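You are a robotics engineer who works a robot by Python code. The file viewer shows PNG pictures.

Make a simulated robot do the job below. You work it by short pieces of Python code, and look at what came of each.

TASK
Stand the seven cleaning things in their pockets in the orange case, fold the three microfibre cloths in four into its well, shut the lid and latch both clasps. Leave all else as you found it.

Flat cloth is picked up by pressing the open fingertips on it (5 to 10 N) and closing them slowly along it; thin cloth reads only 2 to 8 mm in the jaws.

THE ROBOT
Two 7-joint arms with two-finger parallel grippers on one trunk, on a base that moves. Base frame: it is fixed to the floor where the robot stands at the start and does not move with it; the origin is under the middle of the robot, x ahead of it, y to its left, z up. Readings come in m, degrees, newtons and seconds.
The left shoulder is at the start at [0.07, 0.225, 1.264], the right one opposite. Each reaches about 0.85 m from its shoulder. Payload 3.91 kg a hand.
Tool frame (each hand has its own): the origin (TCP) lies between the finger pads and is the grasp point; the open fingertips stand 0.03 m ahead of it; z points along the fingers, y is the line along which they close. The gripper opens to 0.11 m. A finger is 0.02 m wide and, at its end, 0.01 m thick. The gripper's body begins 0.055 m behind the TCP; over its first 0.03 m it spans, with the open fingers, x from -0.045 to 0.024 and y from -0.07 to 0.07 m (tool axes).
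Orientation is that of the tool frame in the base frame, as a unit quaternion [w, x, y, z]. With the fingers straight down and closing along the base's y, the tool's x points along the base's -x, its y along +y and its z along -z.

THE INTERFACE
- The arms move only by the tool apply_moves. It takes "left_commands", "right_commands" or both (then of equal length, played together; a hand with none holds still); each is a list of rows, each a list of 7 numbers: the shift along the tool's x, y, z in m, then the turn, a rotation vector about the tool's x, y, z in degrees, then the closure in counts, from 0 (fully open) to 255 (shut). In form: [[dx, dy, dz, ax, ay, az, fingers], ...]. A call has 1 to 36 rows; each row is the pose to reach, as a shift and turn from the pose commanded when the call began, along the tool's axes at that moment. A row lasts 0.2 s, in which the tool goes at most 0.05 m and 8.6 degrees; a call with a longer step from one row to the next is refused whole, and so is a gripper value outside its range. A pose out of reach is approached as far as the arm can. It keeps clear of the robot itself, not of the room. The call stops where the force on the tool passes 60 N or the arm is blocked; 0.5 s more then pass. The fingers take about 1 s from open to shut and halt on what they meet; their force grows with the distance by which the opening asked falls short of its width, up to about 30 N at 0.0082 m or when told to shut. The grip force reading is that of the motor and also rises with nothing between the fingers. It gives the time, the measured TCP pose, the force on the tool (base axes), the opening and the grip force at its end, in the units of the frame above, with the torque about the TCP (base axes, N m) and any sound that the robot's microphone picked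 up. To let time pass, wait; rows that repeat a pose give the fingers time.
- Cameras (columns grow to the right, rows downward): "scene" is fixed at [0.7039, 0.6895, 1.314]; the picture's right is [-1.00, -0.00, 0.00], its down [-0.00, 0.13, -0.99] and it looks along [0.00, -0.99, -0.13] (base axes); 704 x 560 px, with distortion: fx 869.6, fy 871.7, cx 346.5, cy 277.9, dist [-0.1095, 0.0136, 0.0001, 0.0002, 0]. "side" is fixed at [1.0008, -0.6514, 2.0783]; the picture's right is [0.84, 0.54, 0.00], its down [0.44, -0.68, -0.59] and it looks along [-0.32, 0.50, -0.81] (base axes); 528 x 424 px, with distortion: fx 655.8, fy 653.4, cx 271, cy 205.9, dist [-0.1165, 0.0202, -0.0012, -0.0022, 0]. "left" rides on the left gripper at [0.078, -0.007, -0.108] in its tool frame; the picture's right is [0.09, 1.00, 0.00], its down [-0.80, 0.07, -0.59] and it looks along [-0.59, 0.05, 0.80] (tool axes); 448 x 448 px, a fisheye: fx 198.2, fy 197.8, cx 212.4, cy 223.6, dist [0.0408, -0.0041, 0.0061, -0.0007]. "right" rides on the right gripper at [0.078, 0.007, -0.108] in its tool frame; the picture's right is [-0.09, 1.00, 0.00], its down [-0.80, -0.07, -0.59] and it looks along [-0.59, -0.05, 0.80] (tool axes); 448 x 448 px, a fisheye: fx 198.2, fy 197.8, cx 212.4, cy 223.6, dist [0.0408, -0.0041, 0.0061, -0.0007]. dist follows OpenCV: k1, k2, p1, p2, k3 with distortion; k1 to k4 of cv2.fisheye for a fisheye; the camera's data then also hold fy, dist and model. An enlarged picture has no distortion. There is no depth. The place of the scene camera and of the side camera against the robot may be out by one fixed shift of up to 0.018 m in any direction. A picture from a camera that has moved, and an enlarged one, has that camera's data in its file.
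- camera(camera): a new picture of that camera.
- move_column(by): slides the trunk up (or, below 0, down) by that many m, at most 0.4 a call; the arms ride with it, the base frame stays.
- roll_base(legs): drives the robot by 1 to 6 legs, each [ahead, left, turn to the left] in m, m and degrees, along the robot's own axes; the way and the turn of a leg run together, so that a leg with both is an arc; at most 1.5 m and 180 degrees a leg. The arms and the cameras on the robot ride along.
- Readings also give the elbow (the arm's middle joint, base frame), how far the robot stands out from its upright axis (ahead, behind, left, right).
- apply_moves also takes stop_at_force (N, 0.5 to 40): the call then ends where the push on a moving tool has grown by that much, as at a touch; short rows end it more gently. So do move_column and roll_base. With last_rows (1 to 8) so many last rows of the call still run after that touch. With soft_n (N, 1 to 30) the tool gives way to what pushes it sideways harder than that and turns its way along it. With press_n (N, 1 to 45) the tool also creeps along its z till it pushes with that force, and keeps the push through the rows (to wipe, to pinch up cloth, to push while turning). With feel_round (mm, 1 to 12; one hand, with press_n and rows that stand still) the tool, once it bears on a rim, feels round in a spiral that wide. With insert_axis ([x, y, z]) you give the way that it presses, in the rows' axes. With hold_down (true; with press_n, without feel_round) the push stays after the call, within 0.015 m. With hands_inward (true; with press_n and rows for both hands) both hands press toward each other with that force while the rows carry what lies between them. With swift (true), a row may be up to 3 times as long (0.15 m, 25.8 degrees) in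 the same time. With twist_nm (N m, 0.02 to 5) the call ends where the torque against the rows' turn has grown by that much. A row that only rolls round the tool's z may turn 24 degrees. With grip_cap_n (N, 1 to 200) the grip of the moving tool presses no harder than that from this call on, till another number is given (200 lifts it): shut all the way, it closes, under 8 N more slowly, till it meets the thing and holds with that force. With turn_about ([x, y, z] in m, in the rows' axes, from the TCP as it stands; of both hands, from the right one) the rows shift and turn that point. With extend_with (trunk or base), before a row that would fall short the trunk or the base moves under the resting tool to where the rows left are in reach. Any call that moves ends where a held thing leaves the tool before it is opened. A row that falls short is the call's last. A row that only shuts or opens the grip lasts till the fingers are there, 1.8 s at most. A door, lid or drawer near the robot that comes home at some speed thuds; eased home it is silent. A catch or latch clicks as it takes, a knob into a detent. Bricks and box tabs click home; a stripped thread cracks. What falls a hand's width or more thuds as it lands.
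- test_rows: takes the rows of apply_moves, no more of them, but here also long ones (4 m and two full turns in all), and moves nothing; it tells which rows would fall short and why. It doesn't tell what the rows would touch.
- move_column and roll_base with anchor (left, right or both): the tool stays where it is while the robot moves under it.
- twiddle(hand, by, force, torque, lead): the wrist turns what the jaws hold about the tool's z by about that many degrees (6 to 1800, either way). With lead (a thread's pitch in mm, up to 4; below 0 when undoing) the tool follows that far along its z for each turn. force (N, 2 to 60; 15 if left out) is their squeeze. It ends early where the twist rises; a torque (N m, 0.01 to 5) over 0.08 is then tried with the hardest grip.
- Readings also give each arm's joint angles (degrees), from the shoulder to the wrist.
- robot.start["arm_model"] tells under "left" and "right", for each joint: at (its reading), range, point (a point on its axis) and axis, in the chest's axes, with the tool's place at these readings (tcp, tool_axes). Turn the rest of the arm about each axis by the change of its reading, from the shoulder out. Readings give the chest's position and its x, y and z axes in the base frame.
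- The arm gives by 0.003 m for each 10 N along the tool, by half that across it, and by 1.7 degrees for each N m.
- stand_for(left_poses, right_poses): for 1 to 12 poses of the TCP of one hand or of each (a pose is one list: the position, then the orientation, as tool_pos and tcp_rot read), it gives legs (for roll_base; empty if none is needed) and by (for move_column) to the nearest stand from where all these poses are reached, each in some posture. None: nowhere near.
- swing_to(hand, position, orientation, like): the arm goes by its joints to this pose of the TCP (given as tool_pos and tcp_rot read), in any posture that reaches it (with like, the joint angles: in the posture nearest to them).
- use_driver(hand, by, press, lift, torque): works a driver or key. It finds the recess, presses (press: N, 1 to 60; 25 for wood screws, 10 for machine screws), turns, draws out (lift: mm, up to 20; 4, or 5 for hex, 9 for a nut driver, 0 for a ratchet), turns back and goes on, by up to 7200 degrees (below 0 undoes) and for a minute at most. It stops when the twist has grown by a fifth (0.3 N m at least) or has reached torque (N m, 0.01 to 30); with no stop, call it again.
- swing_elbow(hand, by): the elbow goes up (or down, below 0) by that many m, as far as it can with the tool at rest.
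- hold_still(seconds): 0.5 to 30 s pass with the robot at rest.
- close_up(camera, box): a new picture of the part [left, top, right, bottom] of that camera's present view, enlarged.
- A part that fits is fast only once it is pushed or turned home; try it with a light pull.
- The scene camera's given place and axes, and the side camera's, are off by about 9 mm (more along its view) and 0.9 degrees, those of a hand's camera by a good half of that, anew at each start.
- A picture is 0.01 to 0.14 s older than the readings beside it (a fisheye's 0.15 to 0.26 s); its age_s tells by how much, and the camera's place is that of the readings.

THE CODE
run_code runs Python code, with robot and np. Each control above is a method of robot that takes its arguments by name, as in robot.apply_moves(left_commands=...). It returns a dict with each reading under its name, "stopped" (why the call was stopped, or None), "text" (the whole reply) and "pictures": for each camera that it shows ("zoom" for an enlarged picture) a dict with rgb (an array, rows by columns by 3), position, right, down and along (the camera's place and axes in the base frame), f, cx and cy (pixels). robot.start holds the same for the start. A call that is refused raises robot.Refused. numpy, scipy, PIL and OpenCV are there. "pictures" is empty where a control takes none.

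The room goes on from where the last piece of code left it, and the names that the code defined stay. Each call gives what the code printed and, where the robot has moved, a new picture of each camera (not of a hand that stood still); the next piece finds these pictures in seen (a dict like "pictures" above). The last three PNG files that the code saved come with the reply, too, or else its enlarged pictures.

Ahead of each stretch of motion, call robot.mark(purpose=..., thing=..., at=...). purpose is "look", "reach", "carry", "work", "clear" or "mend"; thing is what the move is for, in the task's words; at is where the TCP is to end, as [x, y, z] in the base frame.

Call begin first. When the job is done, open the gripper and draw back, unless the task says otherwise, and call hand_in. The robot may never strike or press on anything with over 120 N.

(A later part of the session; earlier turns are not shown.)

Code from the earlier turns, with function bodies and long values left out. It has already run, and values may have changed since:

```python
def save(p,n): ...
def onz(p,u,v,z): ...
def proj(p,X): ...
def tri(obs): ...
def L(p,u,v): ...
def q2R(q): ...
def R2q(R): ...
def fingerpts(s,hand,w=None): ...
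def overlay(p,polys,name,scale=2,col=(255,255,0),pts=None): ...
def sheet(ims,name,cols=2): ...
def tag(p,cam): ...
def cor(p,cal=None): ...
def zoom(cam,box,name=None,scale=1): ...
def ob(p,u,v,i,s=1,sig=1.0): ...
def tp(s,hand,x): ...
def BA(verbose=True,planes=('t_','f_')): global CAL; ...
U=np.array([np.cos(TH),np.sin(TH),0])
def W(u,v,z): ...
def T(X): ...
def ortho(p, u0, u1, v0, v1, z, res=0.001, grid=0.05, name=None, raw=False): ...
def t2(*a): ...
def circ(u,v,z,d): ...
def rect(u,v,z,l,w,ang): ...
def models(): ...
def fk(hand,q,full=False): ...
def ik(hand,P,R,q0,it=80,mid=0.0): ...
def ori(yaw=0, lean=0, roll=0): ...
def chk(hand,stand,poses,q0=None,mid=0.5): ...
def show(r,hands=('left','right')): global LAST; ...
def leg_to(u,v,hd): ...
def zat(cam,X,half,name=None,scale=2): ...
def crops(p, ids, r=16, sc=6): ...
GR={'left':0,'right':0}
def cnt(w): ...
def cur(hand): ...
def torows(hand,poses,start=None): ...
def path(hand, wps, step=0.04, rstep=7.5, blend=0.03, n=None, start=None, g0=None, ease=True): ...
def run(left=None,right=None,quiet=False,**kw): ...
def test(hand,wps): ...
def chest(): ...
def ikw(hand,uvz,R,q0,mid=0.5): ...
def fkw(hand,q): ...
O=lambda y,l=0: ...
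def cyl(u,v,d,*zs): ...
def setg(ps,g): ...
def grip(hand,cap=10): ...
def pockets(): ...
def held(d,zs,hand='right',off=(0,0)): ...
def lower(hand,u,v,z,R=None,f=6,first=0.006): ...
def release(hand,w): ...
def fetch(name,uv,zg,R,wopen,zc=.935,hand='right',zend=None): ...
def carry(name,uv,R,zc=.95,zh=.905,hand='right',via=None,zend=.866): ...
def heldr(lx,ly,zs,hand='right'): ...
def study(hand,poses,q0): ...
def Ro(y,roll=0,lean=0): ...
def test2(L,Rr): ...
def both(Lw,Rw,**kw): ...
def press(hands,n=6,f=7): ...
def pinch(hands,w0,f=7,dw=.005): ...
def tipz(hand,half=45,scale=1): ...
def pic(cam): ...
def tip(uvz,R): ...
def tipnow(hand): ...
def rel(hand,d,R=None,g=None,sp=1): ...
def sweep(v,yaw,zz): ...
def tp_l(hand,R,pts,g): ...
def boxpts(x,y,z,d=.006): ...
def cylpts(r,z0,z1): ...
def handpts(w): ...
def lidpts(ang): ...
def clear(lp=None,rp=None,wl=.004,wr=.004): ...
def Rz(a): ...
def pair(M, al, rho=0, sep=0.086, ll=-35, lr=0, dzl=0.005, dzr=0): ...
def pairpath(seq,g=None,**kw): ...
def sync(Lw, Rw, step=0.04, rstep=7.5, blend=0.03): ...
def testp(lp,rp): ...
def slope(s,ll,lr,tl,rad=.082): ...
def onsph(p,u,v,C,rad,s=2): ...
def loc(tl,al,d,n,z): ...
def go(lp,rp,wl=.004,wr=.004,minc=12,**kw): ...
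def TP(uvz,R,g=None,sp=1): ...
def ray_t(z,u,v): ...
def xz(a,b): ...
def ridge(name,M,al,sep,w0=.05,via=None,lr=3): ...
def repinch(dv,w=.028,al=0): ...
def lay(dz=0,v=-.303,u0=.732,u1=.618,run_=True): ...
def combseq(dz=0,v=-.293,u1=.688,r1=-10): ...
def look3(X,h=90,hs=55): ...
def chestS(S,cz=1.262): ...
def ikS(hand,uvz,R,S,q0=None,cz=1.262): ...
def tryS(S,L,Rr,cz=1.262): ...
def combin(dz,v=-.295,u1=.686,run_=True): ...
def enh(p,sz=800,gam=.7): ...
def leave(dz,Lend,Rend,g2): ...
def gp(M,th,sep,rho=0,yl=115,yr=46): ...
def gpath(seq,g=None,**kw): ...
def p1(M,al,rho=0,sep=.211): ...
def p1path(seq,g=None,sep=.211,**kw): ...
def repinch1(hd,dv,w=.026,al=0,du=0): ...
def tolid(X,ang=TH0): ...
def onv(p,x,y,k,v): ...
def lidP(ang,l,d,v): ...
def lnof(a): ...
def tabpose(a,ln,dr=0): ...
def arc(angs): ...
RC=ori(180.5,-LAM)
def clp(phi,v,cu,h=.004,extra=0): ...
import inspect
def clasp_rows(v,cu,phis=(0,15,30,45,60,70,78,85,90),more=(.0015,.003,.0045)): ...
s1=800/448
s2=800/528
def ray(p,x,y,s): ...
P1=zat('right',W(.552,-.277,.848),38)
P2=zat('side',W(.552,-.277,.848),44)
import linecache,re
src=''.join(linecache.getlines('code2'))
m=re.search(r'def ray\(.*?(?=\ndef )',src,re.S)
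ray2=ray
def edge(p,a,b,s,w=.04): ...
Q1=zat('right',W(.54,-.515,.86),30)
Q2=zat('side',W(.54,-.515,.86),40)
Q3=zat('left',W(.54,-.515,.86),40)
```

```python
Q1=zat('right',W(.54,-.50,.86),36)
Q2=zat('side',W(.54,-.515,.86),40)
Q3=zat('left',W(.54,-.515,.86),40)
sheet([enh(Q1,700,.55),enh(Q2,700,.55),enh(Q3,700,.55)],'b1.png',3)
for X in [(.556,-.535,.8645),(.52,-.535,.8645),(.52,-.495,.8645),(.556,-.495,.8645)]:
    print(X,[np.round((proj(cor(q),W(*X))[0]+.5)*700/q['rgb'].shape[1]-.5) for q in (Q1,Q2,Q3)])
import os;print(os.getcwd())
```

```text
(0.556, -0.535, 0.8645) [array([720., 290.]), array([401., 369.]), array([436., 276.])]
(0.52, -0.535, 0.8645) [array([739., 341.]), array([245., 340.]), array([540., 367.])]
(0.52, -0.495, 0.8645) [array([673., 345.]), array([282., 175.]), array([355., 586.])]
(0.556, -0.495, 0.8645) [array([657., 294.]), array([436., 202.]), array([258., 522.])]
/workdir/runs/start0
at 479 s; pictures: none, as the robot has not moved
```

View /workdir/runs/start0/b1.png

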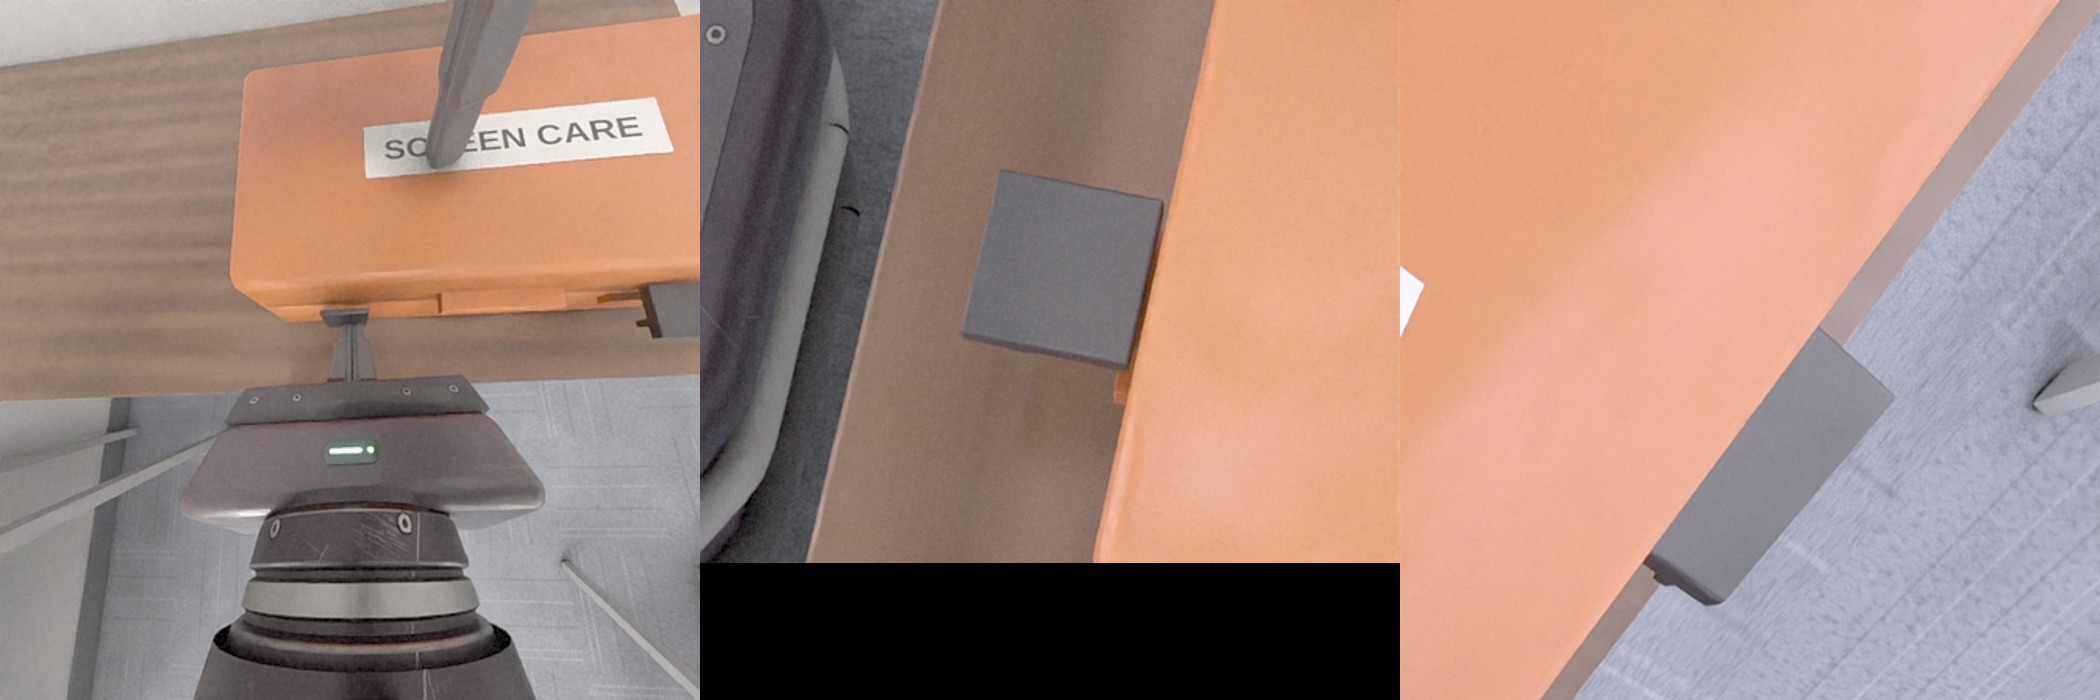

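```python
for yaw,lean,vv in ((105,-15,-.44),(105,-15,-.46),(105,-20,-.47),(90,-15,-.45),(90,-20,-.48),(90,-15,-.47)):
    R=ori(yaw,lean);Rw=[((.50,-.30,.865),RC,255),(tip((.52,-.42,.885),RC),RC,255),(tip((.537,-.515,.886),RC),RC,255),(tip(clp(0,-.515,.558)+[0,0,.006],RC),RC,255,.5)]
    Lw=[((.657,-.35,.935),None,255),(tip((.655,vv+.04,.91),R),R,255),(tip((.655,vv,.90),R),R,255),(tip((.655,vv,.893),R),R,255,.5)]
    lp,rp=sync(Lw,Rw,blend=.015)
    t=robot.test_rows(left_commands=torows('left',lp),right_commands=torows('right',rp))['text']
    print(yaw,lean,vv,T(R[:,2]).round(2),len(lp),t[:200],clear(lp,rp).min(1))
```

```text
105 -15 -0.44 [ 0.07 -0.25 -0.97] 8 every row is in reach [ 4  1 69]
105 -15 -0.46 [ 0.07 -0.25 -0.97] 8 every row is in reach [ 4  1 69]
105 -20 -0.47 [ 0.09 -0.33 -0.94] 8 every row is in reach [ 3  1 69]
90 -15 -0.45 [-0.   -0.26 -0.97] 8 every row is in reach [ 4  1 69]
90 -20 -0.48 [-0.   -0.34 -0.94] 8 left hand would fall short: row 8 (row 8: the arm would meet the robot's body; short by 0.007 m and 0.0 degrees; the last pose is in reach with the trunk moved by -0.05 m; with extend_with the robot l [ 3  1 69]
90 -15 -0.47 [-0.   -0.26 -0.97] 8 left hand would fall short: row 7, 8 (row 7: the arm would meet the robot's body; short by 0.013 m and 0.0 degrees; no clear posture reaches the last pose from here; it does with the base 0.1 m ahead  [ 4  1 69]
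at 479 s; pictures: scene, side
```

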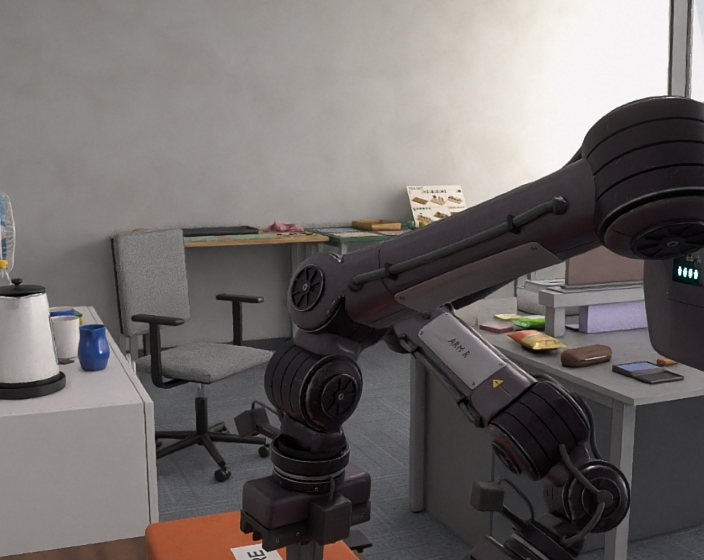

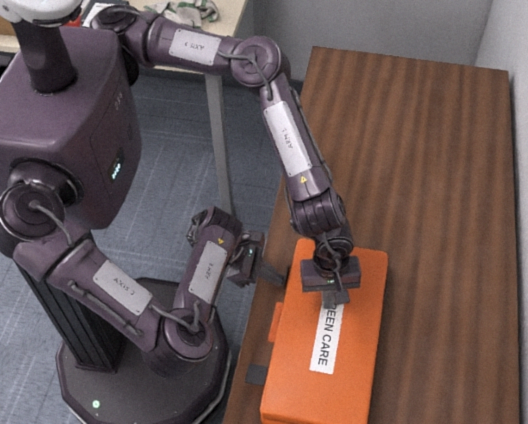

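```python
RL2=ori(105,-15)
Rw=[((.503,-.280,.853),RC,255),((.497,-.31,.875),RC,255),(tip((.522,-.42,.888),RC),RC,255),(tip((.537,-.515,.892),RC),RC,255),(tip(clp(0,-.515,.558)+[0,0,.008],RC),RC,255,.5)]
pl=T(cur('left')[0])
Lw=[(tuple(pl),None,255),((.657,-.35,.945),None,255),(tip((.655,-.41,.915),RL2),RL2,255),(tip((.655,-.455,.908),RL2),RL2,255),(tip((.655,-.455,.899),RL2),RL2,255,.5)]
lp,rp=sync(Lw,Rw,blend=.015)
print(clear(lp,rp))
st=(W(.5374,-.277,.8483),RC)   # pose last commanded to the right hand (it is pressing)
a=dict(left_commands=torows('left',lp),right_commands=torows('right',rp,st))
t=robot.test_rows(**a)['text'];print(t)
assert t.startswith('every')
robot.mark(purpose="reach",thing="right clasp",at=[float(x) for x in rp[-1][0]])
r=robot.apply_moves(**a);show(r);print(tipnow('left'),tipnow('right'))
P1=zat('right',W(.545,-.515,.86),60)
P2=zat('side',W(.552,-.277,.848),44)
sheet([enh(P1,800,.55),enh(P2,800,.55)],'b2.png')
```

```text
[[ 2 24 27 26 26 24 21 18 10]
 [ 3  1 21 25 32 29 18 17  6]
 [74 78 76 72 73 73 72 73 72]]
every row is in reach
l uvz [ 0.6498 -0.4486  0.9181] z-ax [ 0.054 -0.253 -0.966] y-ang -165.3 F [-2.9 -3.1  3.9] w 0.0 g 24.1 q [  92  -18 -118   49  -52   20  -88] el [ 0.47 -0.15  1.26]
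r uvz [ 0.5179 -0.5162  0.8999] z-ax [ 0.71   0.007 -0.704] y-ang -89.4 F [ 1.4 -0.3 -0.2] w 0.0 g 0.0 q [  55   82 -110  134   16  -51 -100] el [ 0.24 -0.79  1.22]
{'clock': 483.3, "left joints allow a turn about the tool's z of": [40.0, -260.0], "right joints allow a turn about the tool's z of": [270.0, -70.0]} chest z 1.2627
[ 0.6514 -0.4562  0.8891] [ 0.5392 -0.516   0.8788]
at 483 s; pictures: scene, right, left, side, b2.png
```

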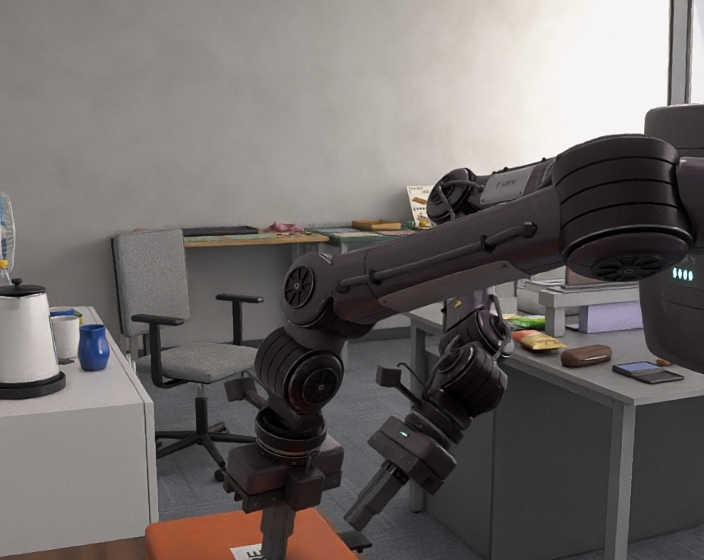

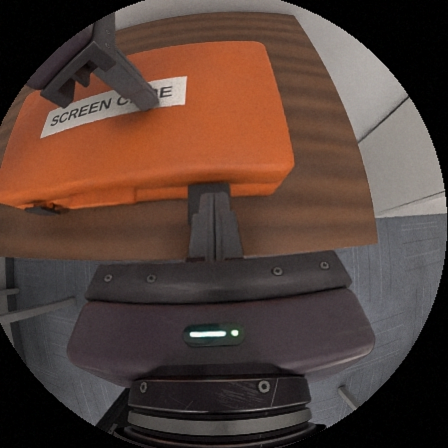

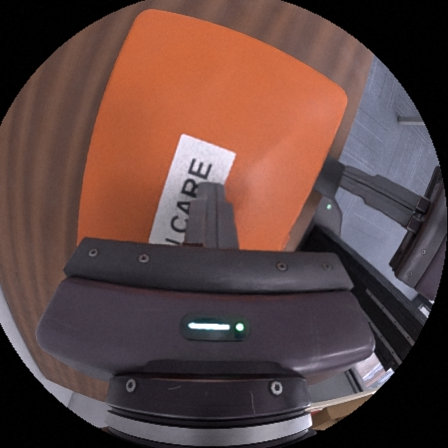

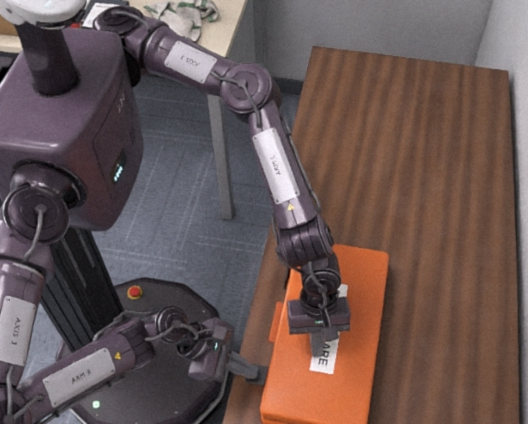

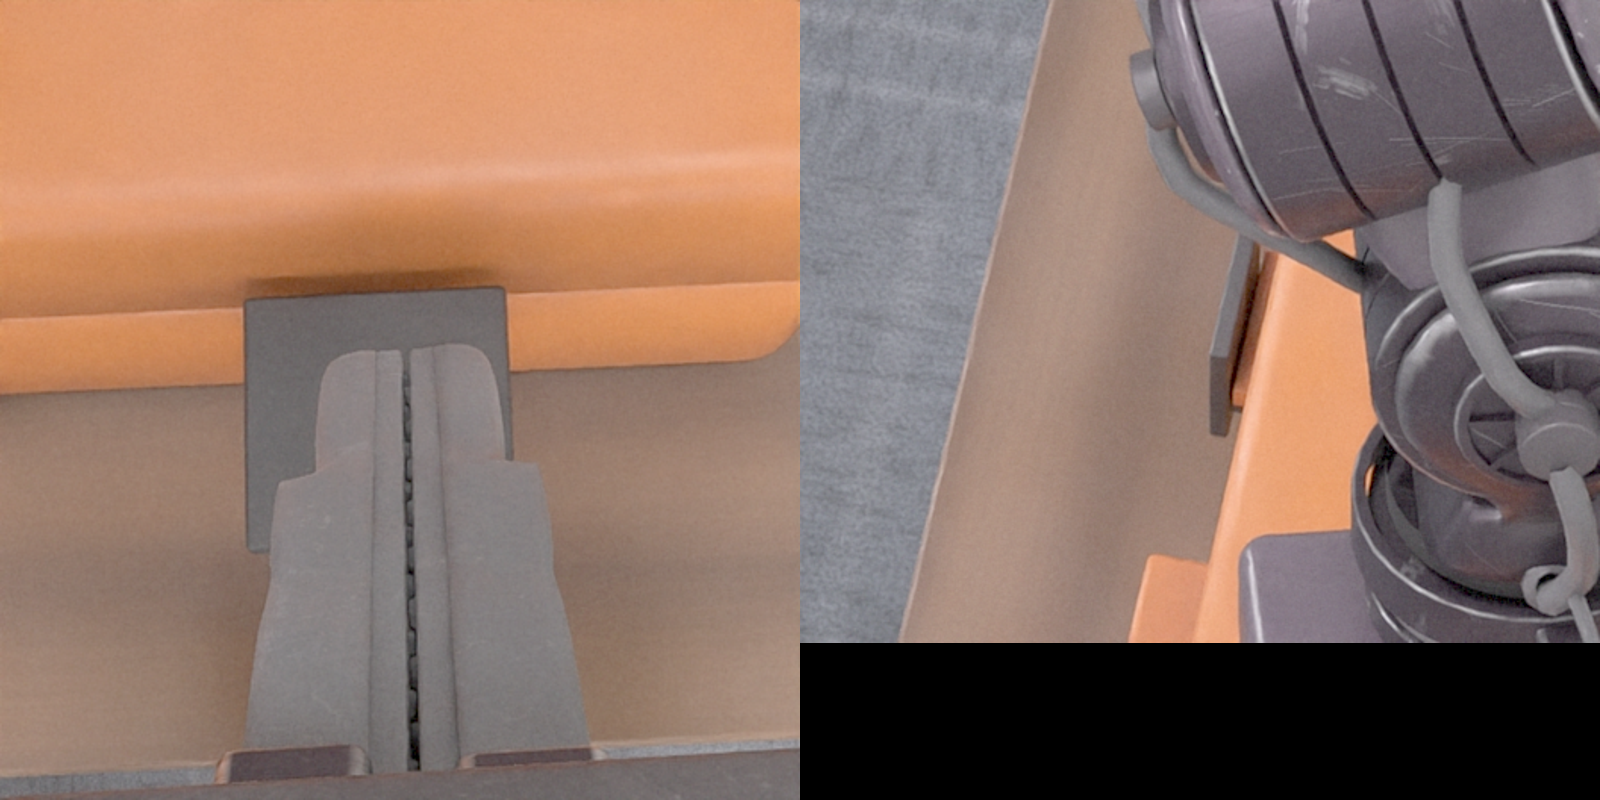

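```python
rr=clasp_rows(-.513,.558,more=(.002,.004,.006,.008,.010))
t=robot.test_rows(right_commands=torows('right',rr))['text'];print(t);assert t.startswith('every')
robot.mark(purpose="work",thing="lid (hold it down)",at=[float(x) for x in W(.650,-.449,.917)])
r=robot.apply_moves(left_commands=[[0,0,0,0,0,0,255]]*3,press_n=28,hold_down=True);show(r)
robot.mark(purpose="work",thing="right clasp",at=[float(x) for x in W(.526,-.513,.848)])
r=run(None,rr,stop_at_force=30)
print(tipnow('right'),tipnow('left'),T(r['left_wrist_force']))
P1=zat('right',W(.555,-.513,.848),38)
P2=zat('side',W(.555,-.513,.848),44)
sheet([enh(P1,800,.55),enh(P2,800,.55)],'b3.png')
```

```text
every row is in reach
l uvz [ 0.6498 -0.4487  0.918 ] z-ax [ 0.055 -0.251 -0.967] y-ang -165.0 F [-7.7  3.9 27.2] w 0.0 g 23.0 q [  91  -20 -119   47  -53   22  -89] el [ 0.47 -0.16  1.26]
r uvz [ 0.5166 -0.5153  0.9001] z-ax [ 0.711  0.007 -0.703] y-ang -89.3 F [ 1.6 -0.3 -1. ] w 0.0 g 0.0 q [  55   82 -110  134   15  -51 -100] el [ 0.24 -0.79  1.22]
{'clock': 484.4, "left joints allow a turn about the tool's z of": [10.0, -170.0]} chest z 1.2628
r uvz [ 0.5242 -0.5128  0.8477] z-ax [ 0.691  0.009 -0.723] y-ang -89.2 F [-21.   -0.4   1.1] w 0.0 g 0.1 q [  52   74 -110  124   17  -49  -98] el [ 0.27 -0.77  1.19]
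{'clock': 488.4, "right joints allow a turn about the tool's z of": [280.0, -80.0]} chest z 1.2627
[ 0.5449 -0.5125  0.826 ] [ 0.6529 -0.4567  0.889 ] [-2.9792  3.0372 26.    ]
at 488 s; pictures: scene, right, side, b3.png
```

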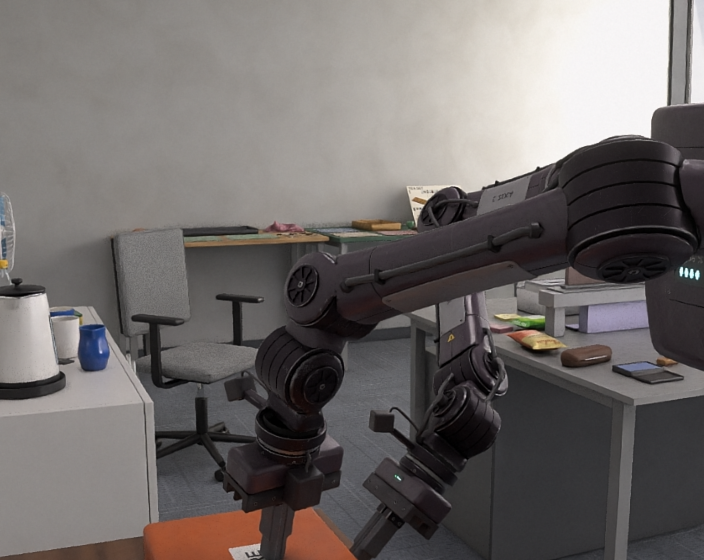

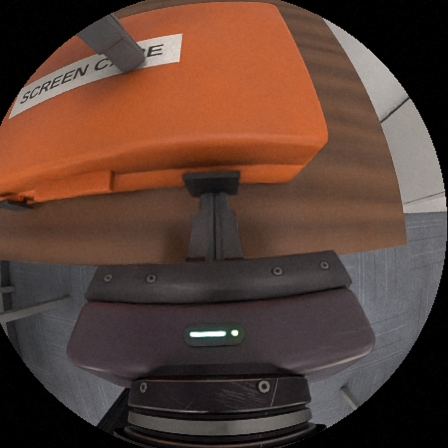

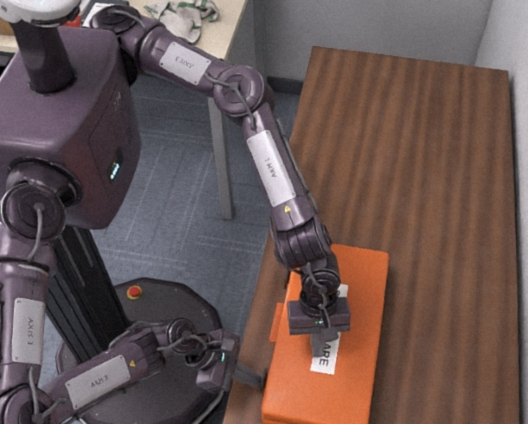

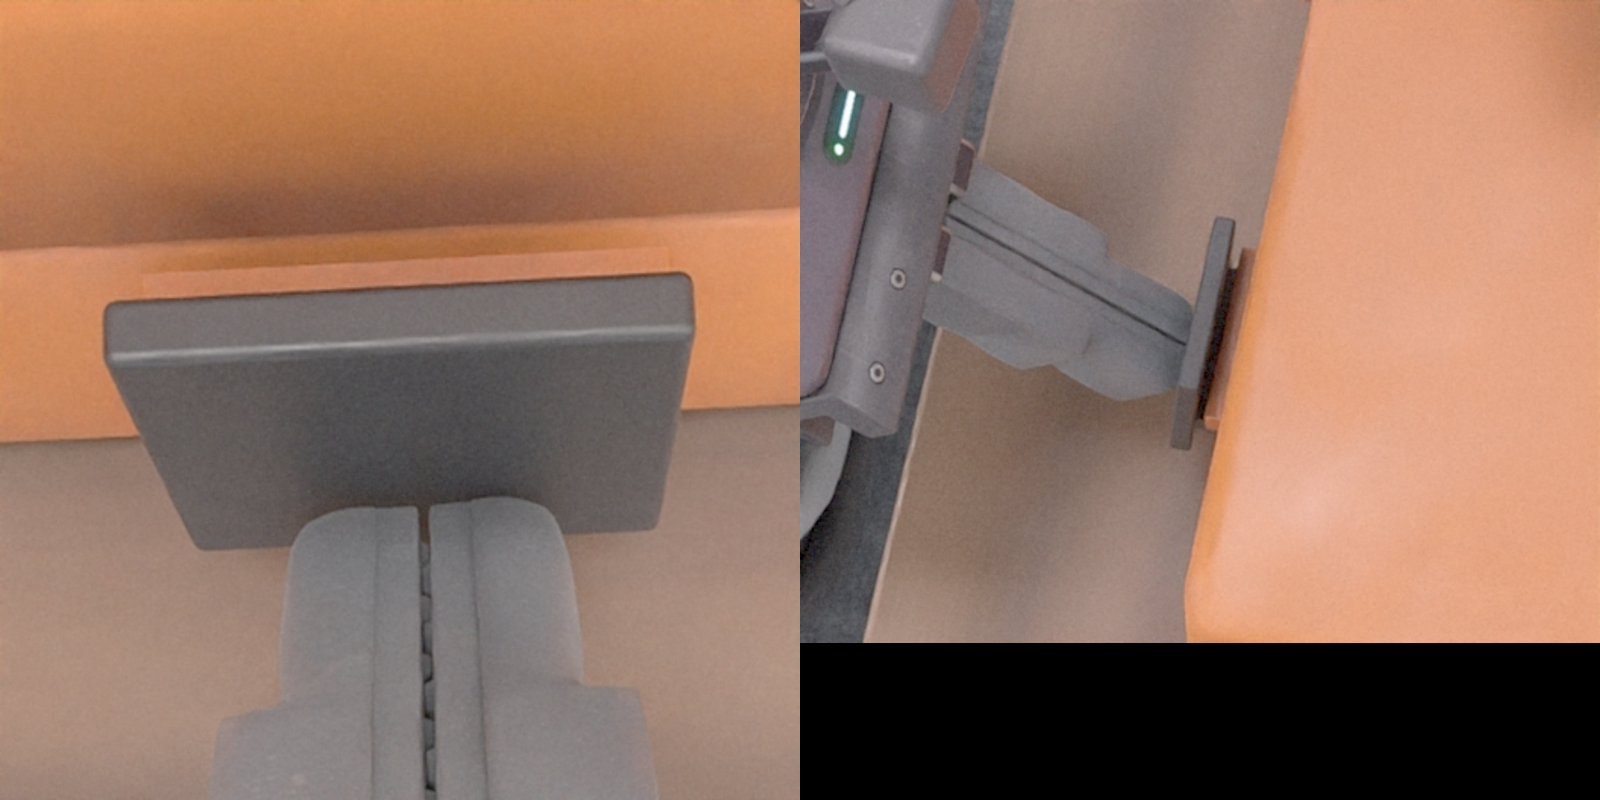

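```python
p0,R0=cur('right')
rr=[(p0+U*.0015*k,R0,255) for k in range(1,6)]
robot.mark(purpose="work",thing="right clasp",at=[float(x) for x in p0+U*.004])
r=run(None,rr,stop_at_force=18)
print(tipnow('right'),tipnow('left'),T(r['left_wrist_force']))
P1=zat('right',W(.555,-.513,.848),38)
P2=zat('side',W(.555,-.513,.848),44)
sheet([enh(P1,800,.55),enh(P2,800,.55)],'b4.png')
```

```text
r uvz [ 0.5295 -0.5119  0.8463] z-ax [ 0.687  0.011 -0.727] y-ang -88.9 F [-23.8  -0.1   0.2] w 0.0 g 0.3 q [  52   73 -109  124   15  -49  -96] el [ 0.27 -0.77  1.19]
{'clock': 489.8, "right joints allow a turn about the tool's z of": [280.0, -80.0], 'heard': 'click'} chest z 1.2626
[ 0.5501 -0.5116  0.8245] [ 0.6543 -0.4568  0.889 ] [-0.6734  3.9391 25.8   ]
at 490 s; pictures: scene, right, side, b4.png
```

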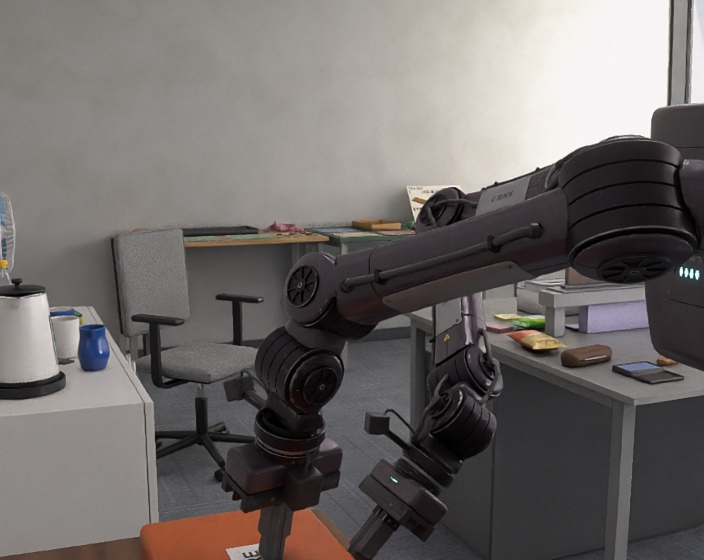

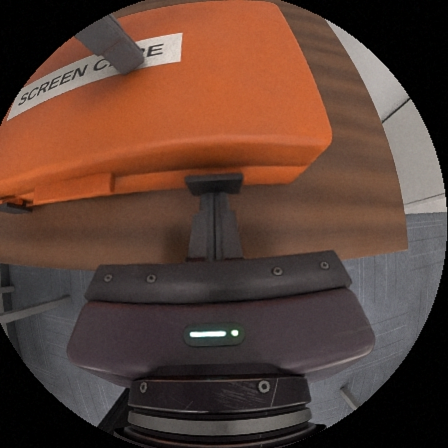

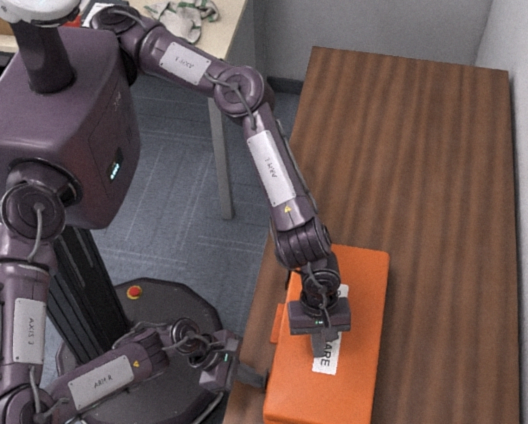

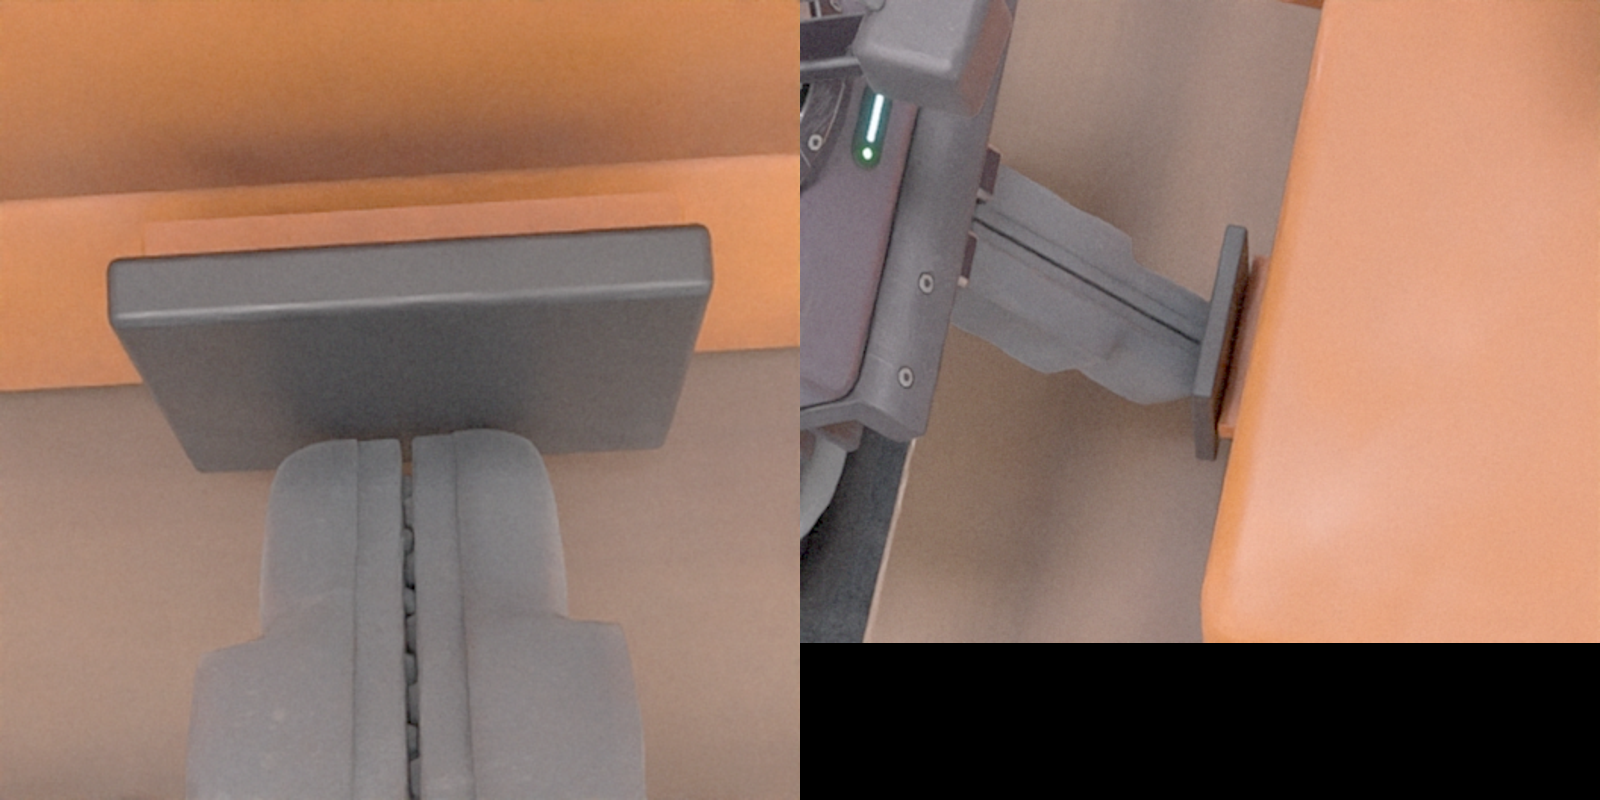

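```python
pl=T(cur('left')[0])
Rw=[((.503,-.513,.853),RC,255),((.48,-.52,.885),RC,200),((.45,-.56,.97),RC,0),((.44,-.58,1.0),RC,0)]
Lw=[(tuple(pl),None,255),((.645,-.435,.965),RL2,230),((.58,-.28,1.03),RL2,0),((.53,-.15,1.05),RL2,0)]
lp,rp=sync(Lw,Rw,blend=.02)
print(clear(lp,rp,.1,.1))
st=(W(.5439,-.513,.8483),RC)
a=dict(left_commands=torows('left',lp),right_commands=torows('right',rp,st))
t=robot.test_rows(**a)['text'];print(t)
assert t.startswith('every')
robot.mark(purpose="clear",thing="orange case",at=[float(x) for x in rp[-1][0]])
r=robot.apply_moves(**a);show(r);GR['left']=GR['right']=0
```

```text
[[  2  33  56  70  84  98 111 117 123 133 142]
 [ 24  27  30  43  59  77  94 103 112 120 125]
 [ 76  95 102 112 132 161 195 231 269 305 324]]
right hand would fall short: row 6, 7, 8, 9, 10, 11 (row 6: joint 4 at its end (1 is at the shoulder); short by 0.019 m and 0.0 degrees; the last pose is in reach with the trunk moved by 0.1 m; with extend_with the robot looks for a place from which the rows are in reach)
Traceback (most recent call last):
  File "code171", line 9, in <module>
    assert t.startswith('every')
           ~~~~~~~~~~~~^^^^^^^^^
AssertionError
at 490 s; pictures: scene, side
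```

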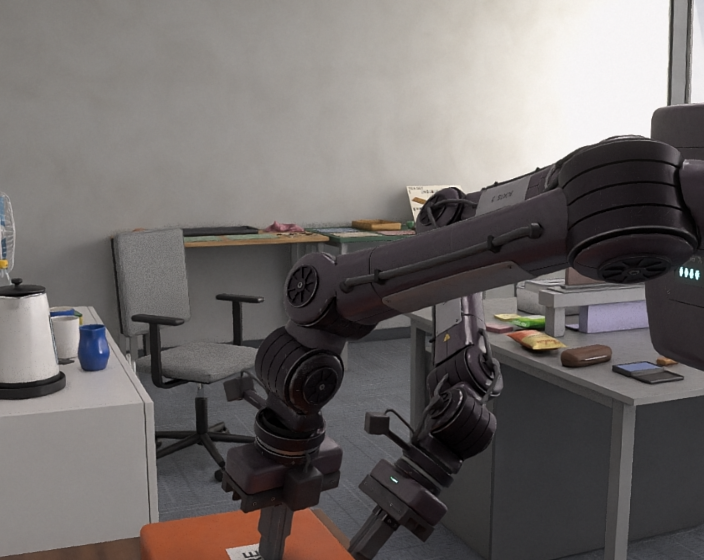

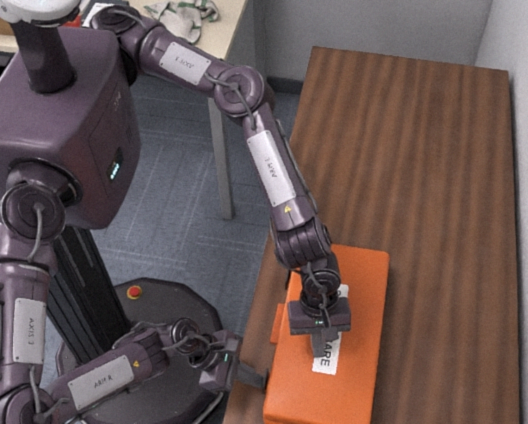

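```python
Ra=ori(180.5,-38);Rb=ori(180.5,-20);Rc_=ori(180.5,-15)
Rw=[((.503,-.513,.853),RC,255),((.485,-.52,.88),Ra,200),((.465,-.56,.955),Rb,0),((.455,-.59,.99),Rc_,0)]
lp,rp=sync(Lw,Rw,blend=.02)
print(clear(lp,rp,.1,.1))
a=dict(left_commands=torows('left',lp),right_commands=torows('right',rp,st))
t=robot.test_rows(**a)['text'];print(t)
assert t.startswith('every')
robot.mark(purpose="clear",thing="orange case",at=[float(x) for x in rp[-1][0]])
r=robot.apply_moves(**a);show(r);GR['left']=GR['right']=0
```

```text
[[  2  33  56  70  84  98 111 117 123 133 142]
 [ 24  27  24  30  43  58  73  84  93 103 109]
 [ 75  81  87 110 128 157 188 226 255 288 311]]
every row is in reach
l uvz [ 0.5317 -0.1516  1.0368] z-ax [ 0.058 -0.254 -0.966] y-ang -165.1 F [-0.8 -0.7 -0.9] w 0.1095 g 0.1 q [ 114   48 -111  124  -63   12  -89] el [0.39 0.17 1.34]
r uvz [ 0.4564 -0.5896  0.9893] z-ax [ 0.251  0.004 -0.968] y-ang -89.7 F [ 0.7 -0.1 -0.5] w 0.1097 g 0.1 q [ 76  95 -80 141 -75 -13 -46] el [ 0.18 -0.79  1.27]
{'clock': 493.1, "left joints allow a turn about the tool's z of": [90.0, -260.0], "right joints allow a turn about the tool's z of": [210.0, -120.0]} chest z 1.2635
at 493 s; pictures: scene, right, left, side
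```

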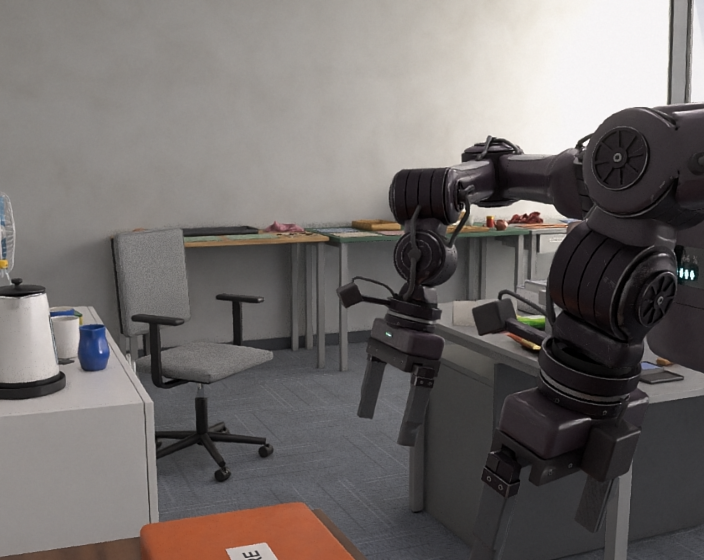

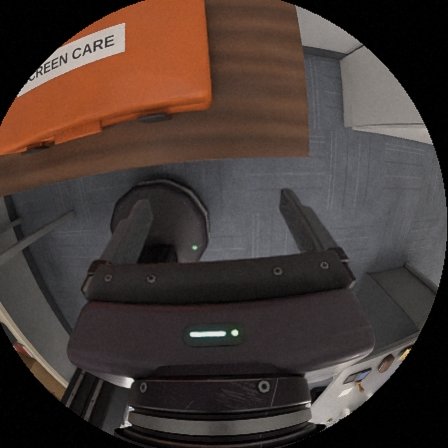

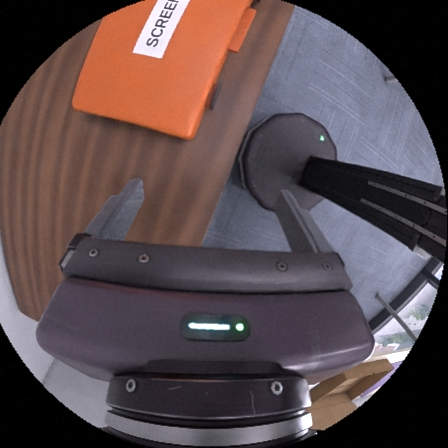

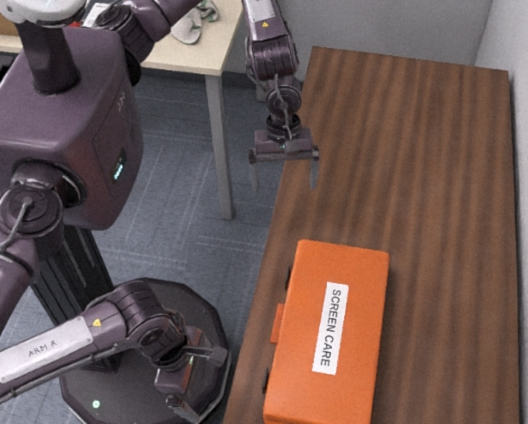

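```python
A1=zat('side',W(.56,-.275,.848),44);A2=zat('side',W(.56,-.513,.848),44)
A3=zat('left',W(.56,-.275,.848),40);A4=zat('right',W(.56,-.513,.848),40)
A5=zat('right',W(.56,-.33,.848),45);A6=zat('left',W(.66,-.19,.848),70)
sheet([enh(q,640,.55) for q in (A1,A2,A3,A4,A5,A6)],'b5.png',3)
```

```text
at 493 s; pictures: b5.png
```

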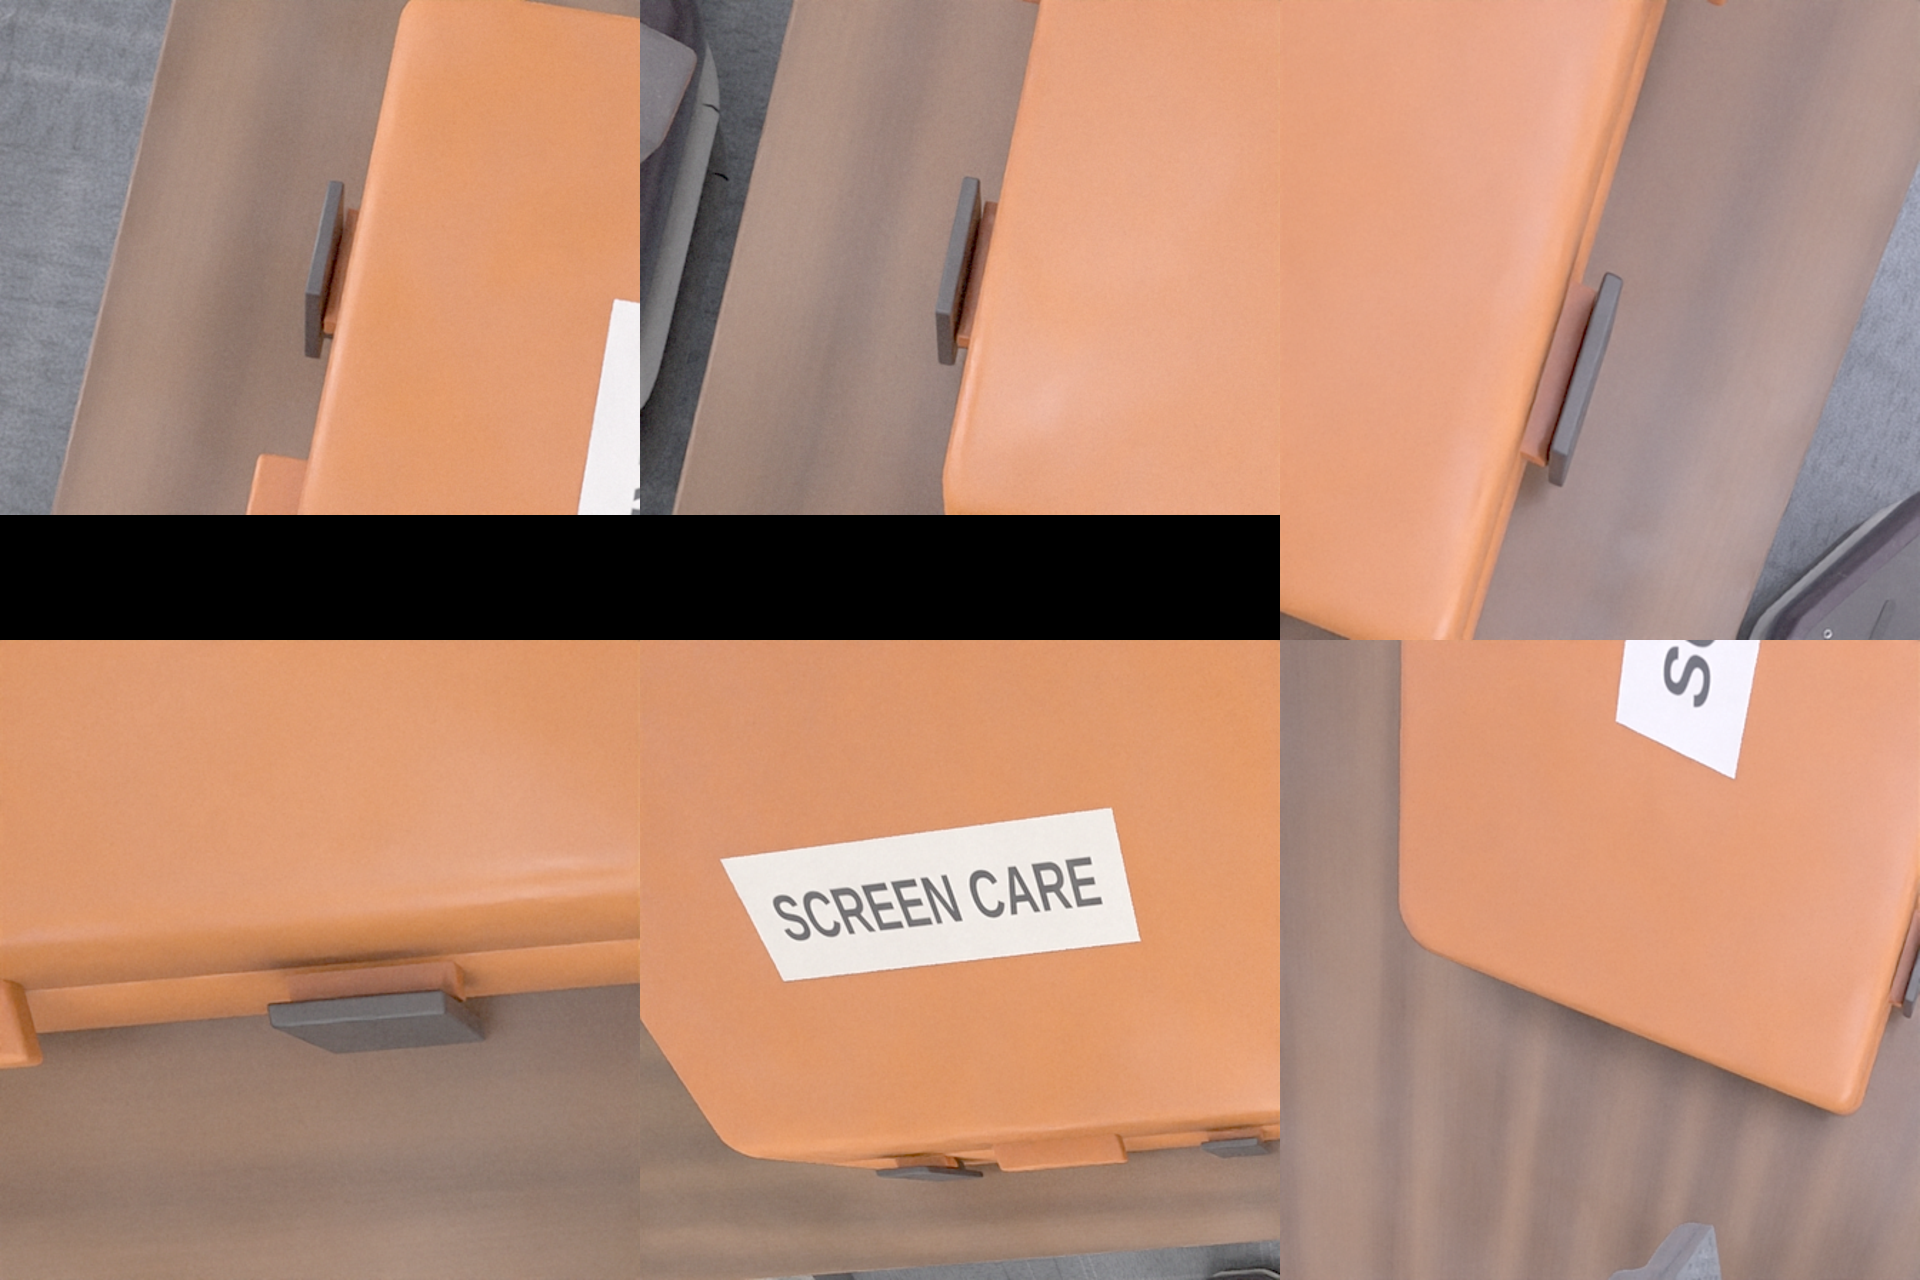

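Request:
hand_in()

```text
Handed in.
```

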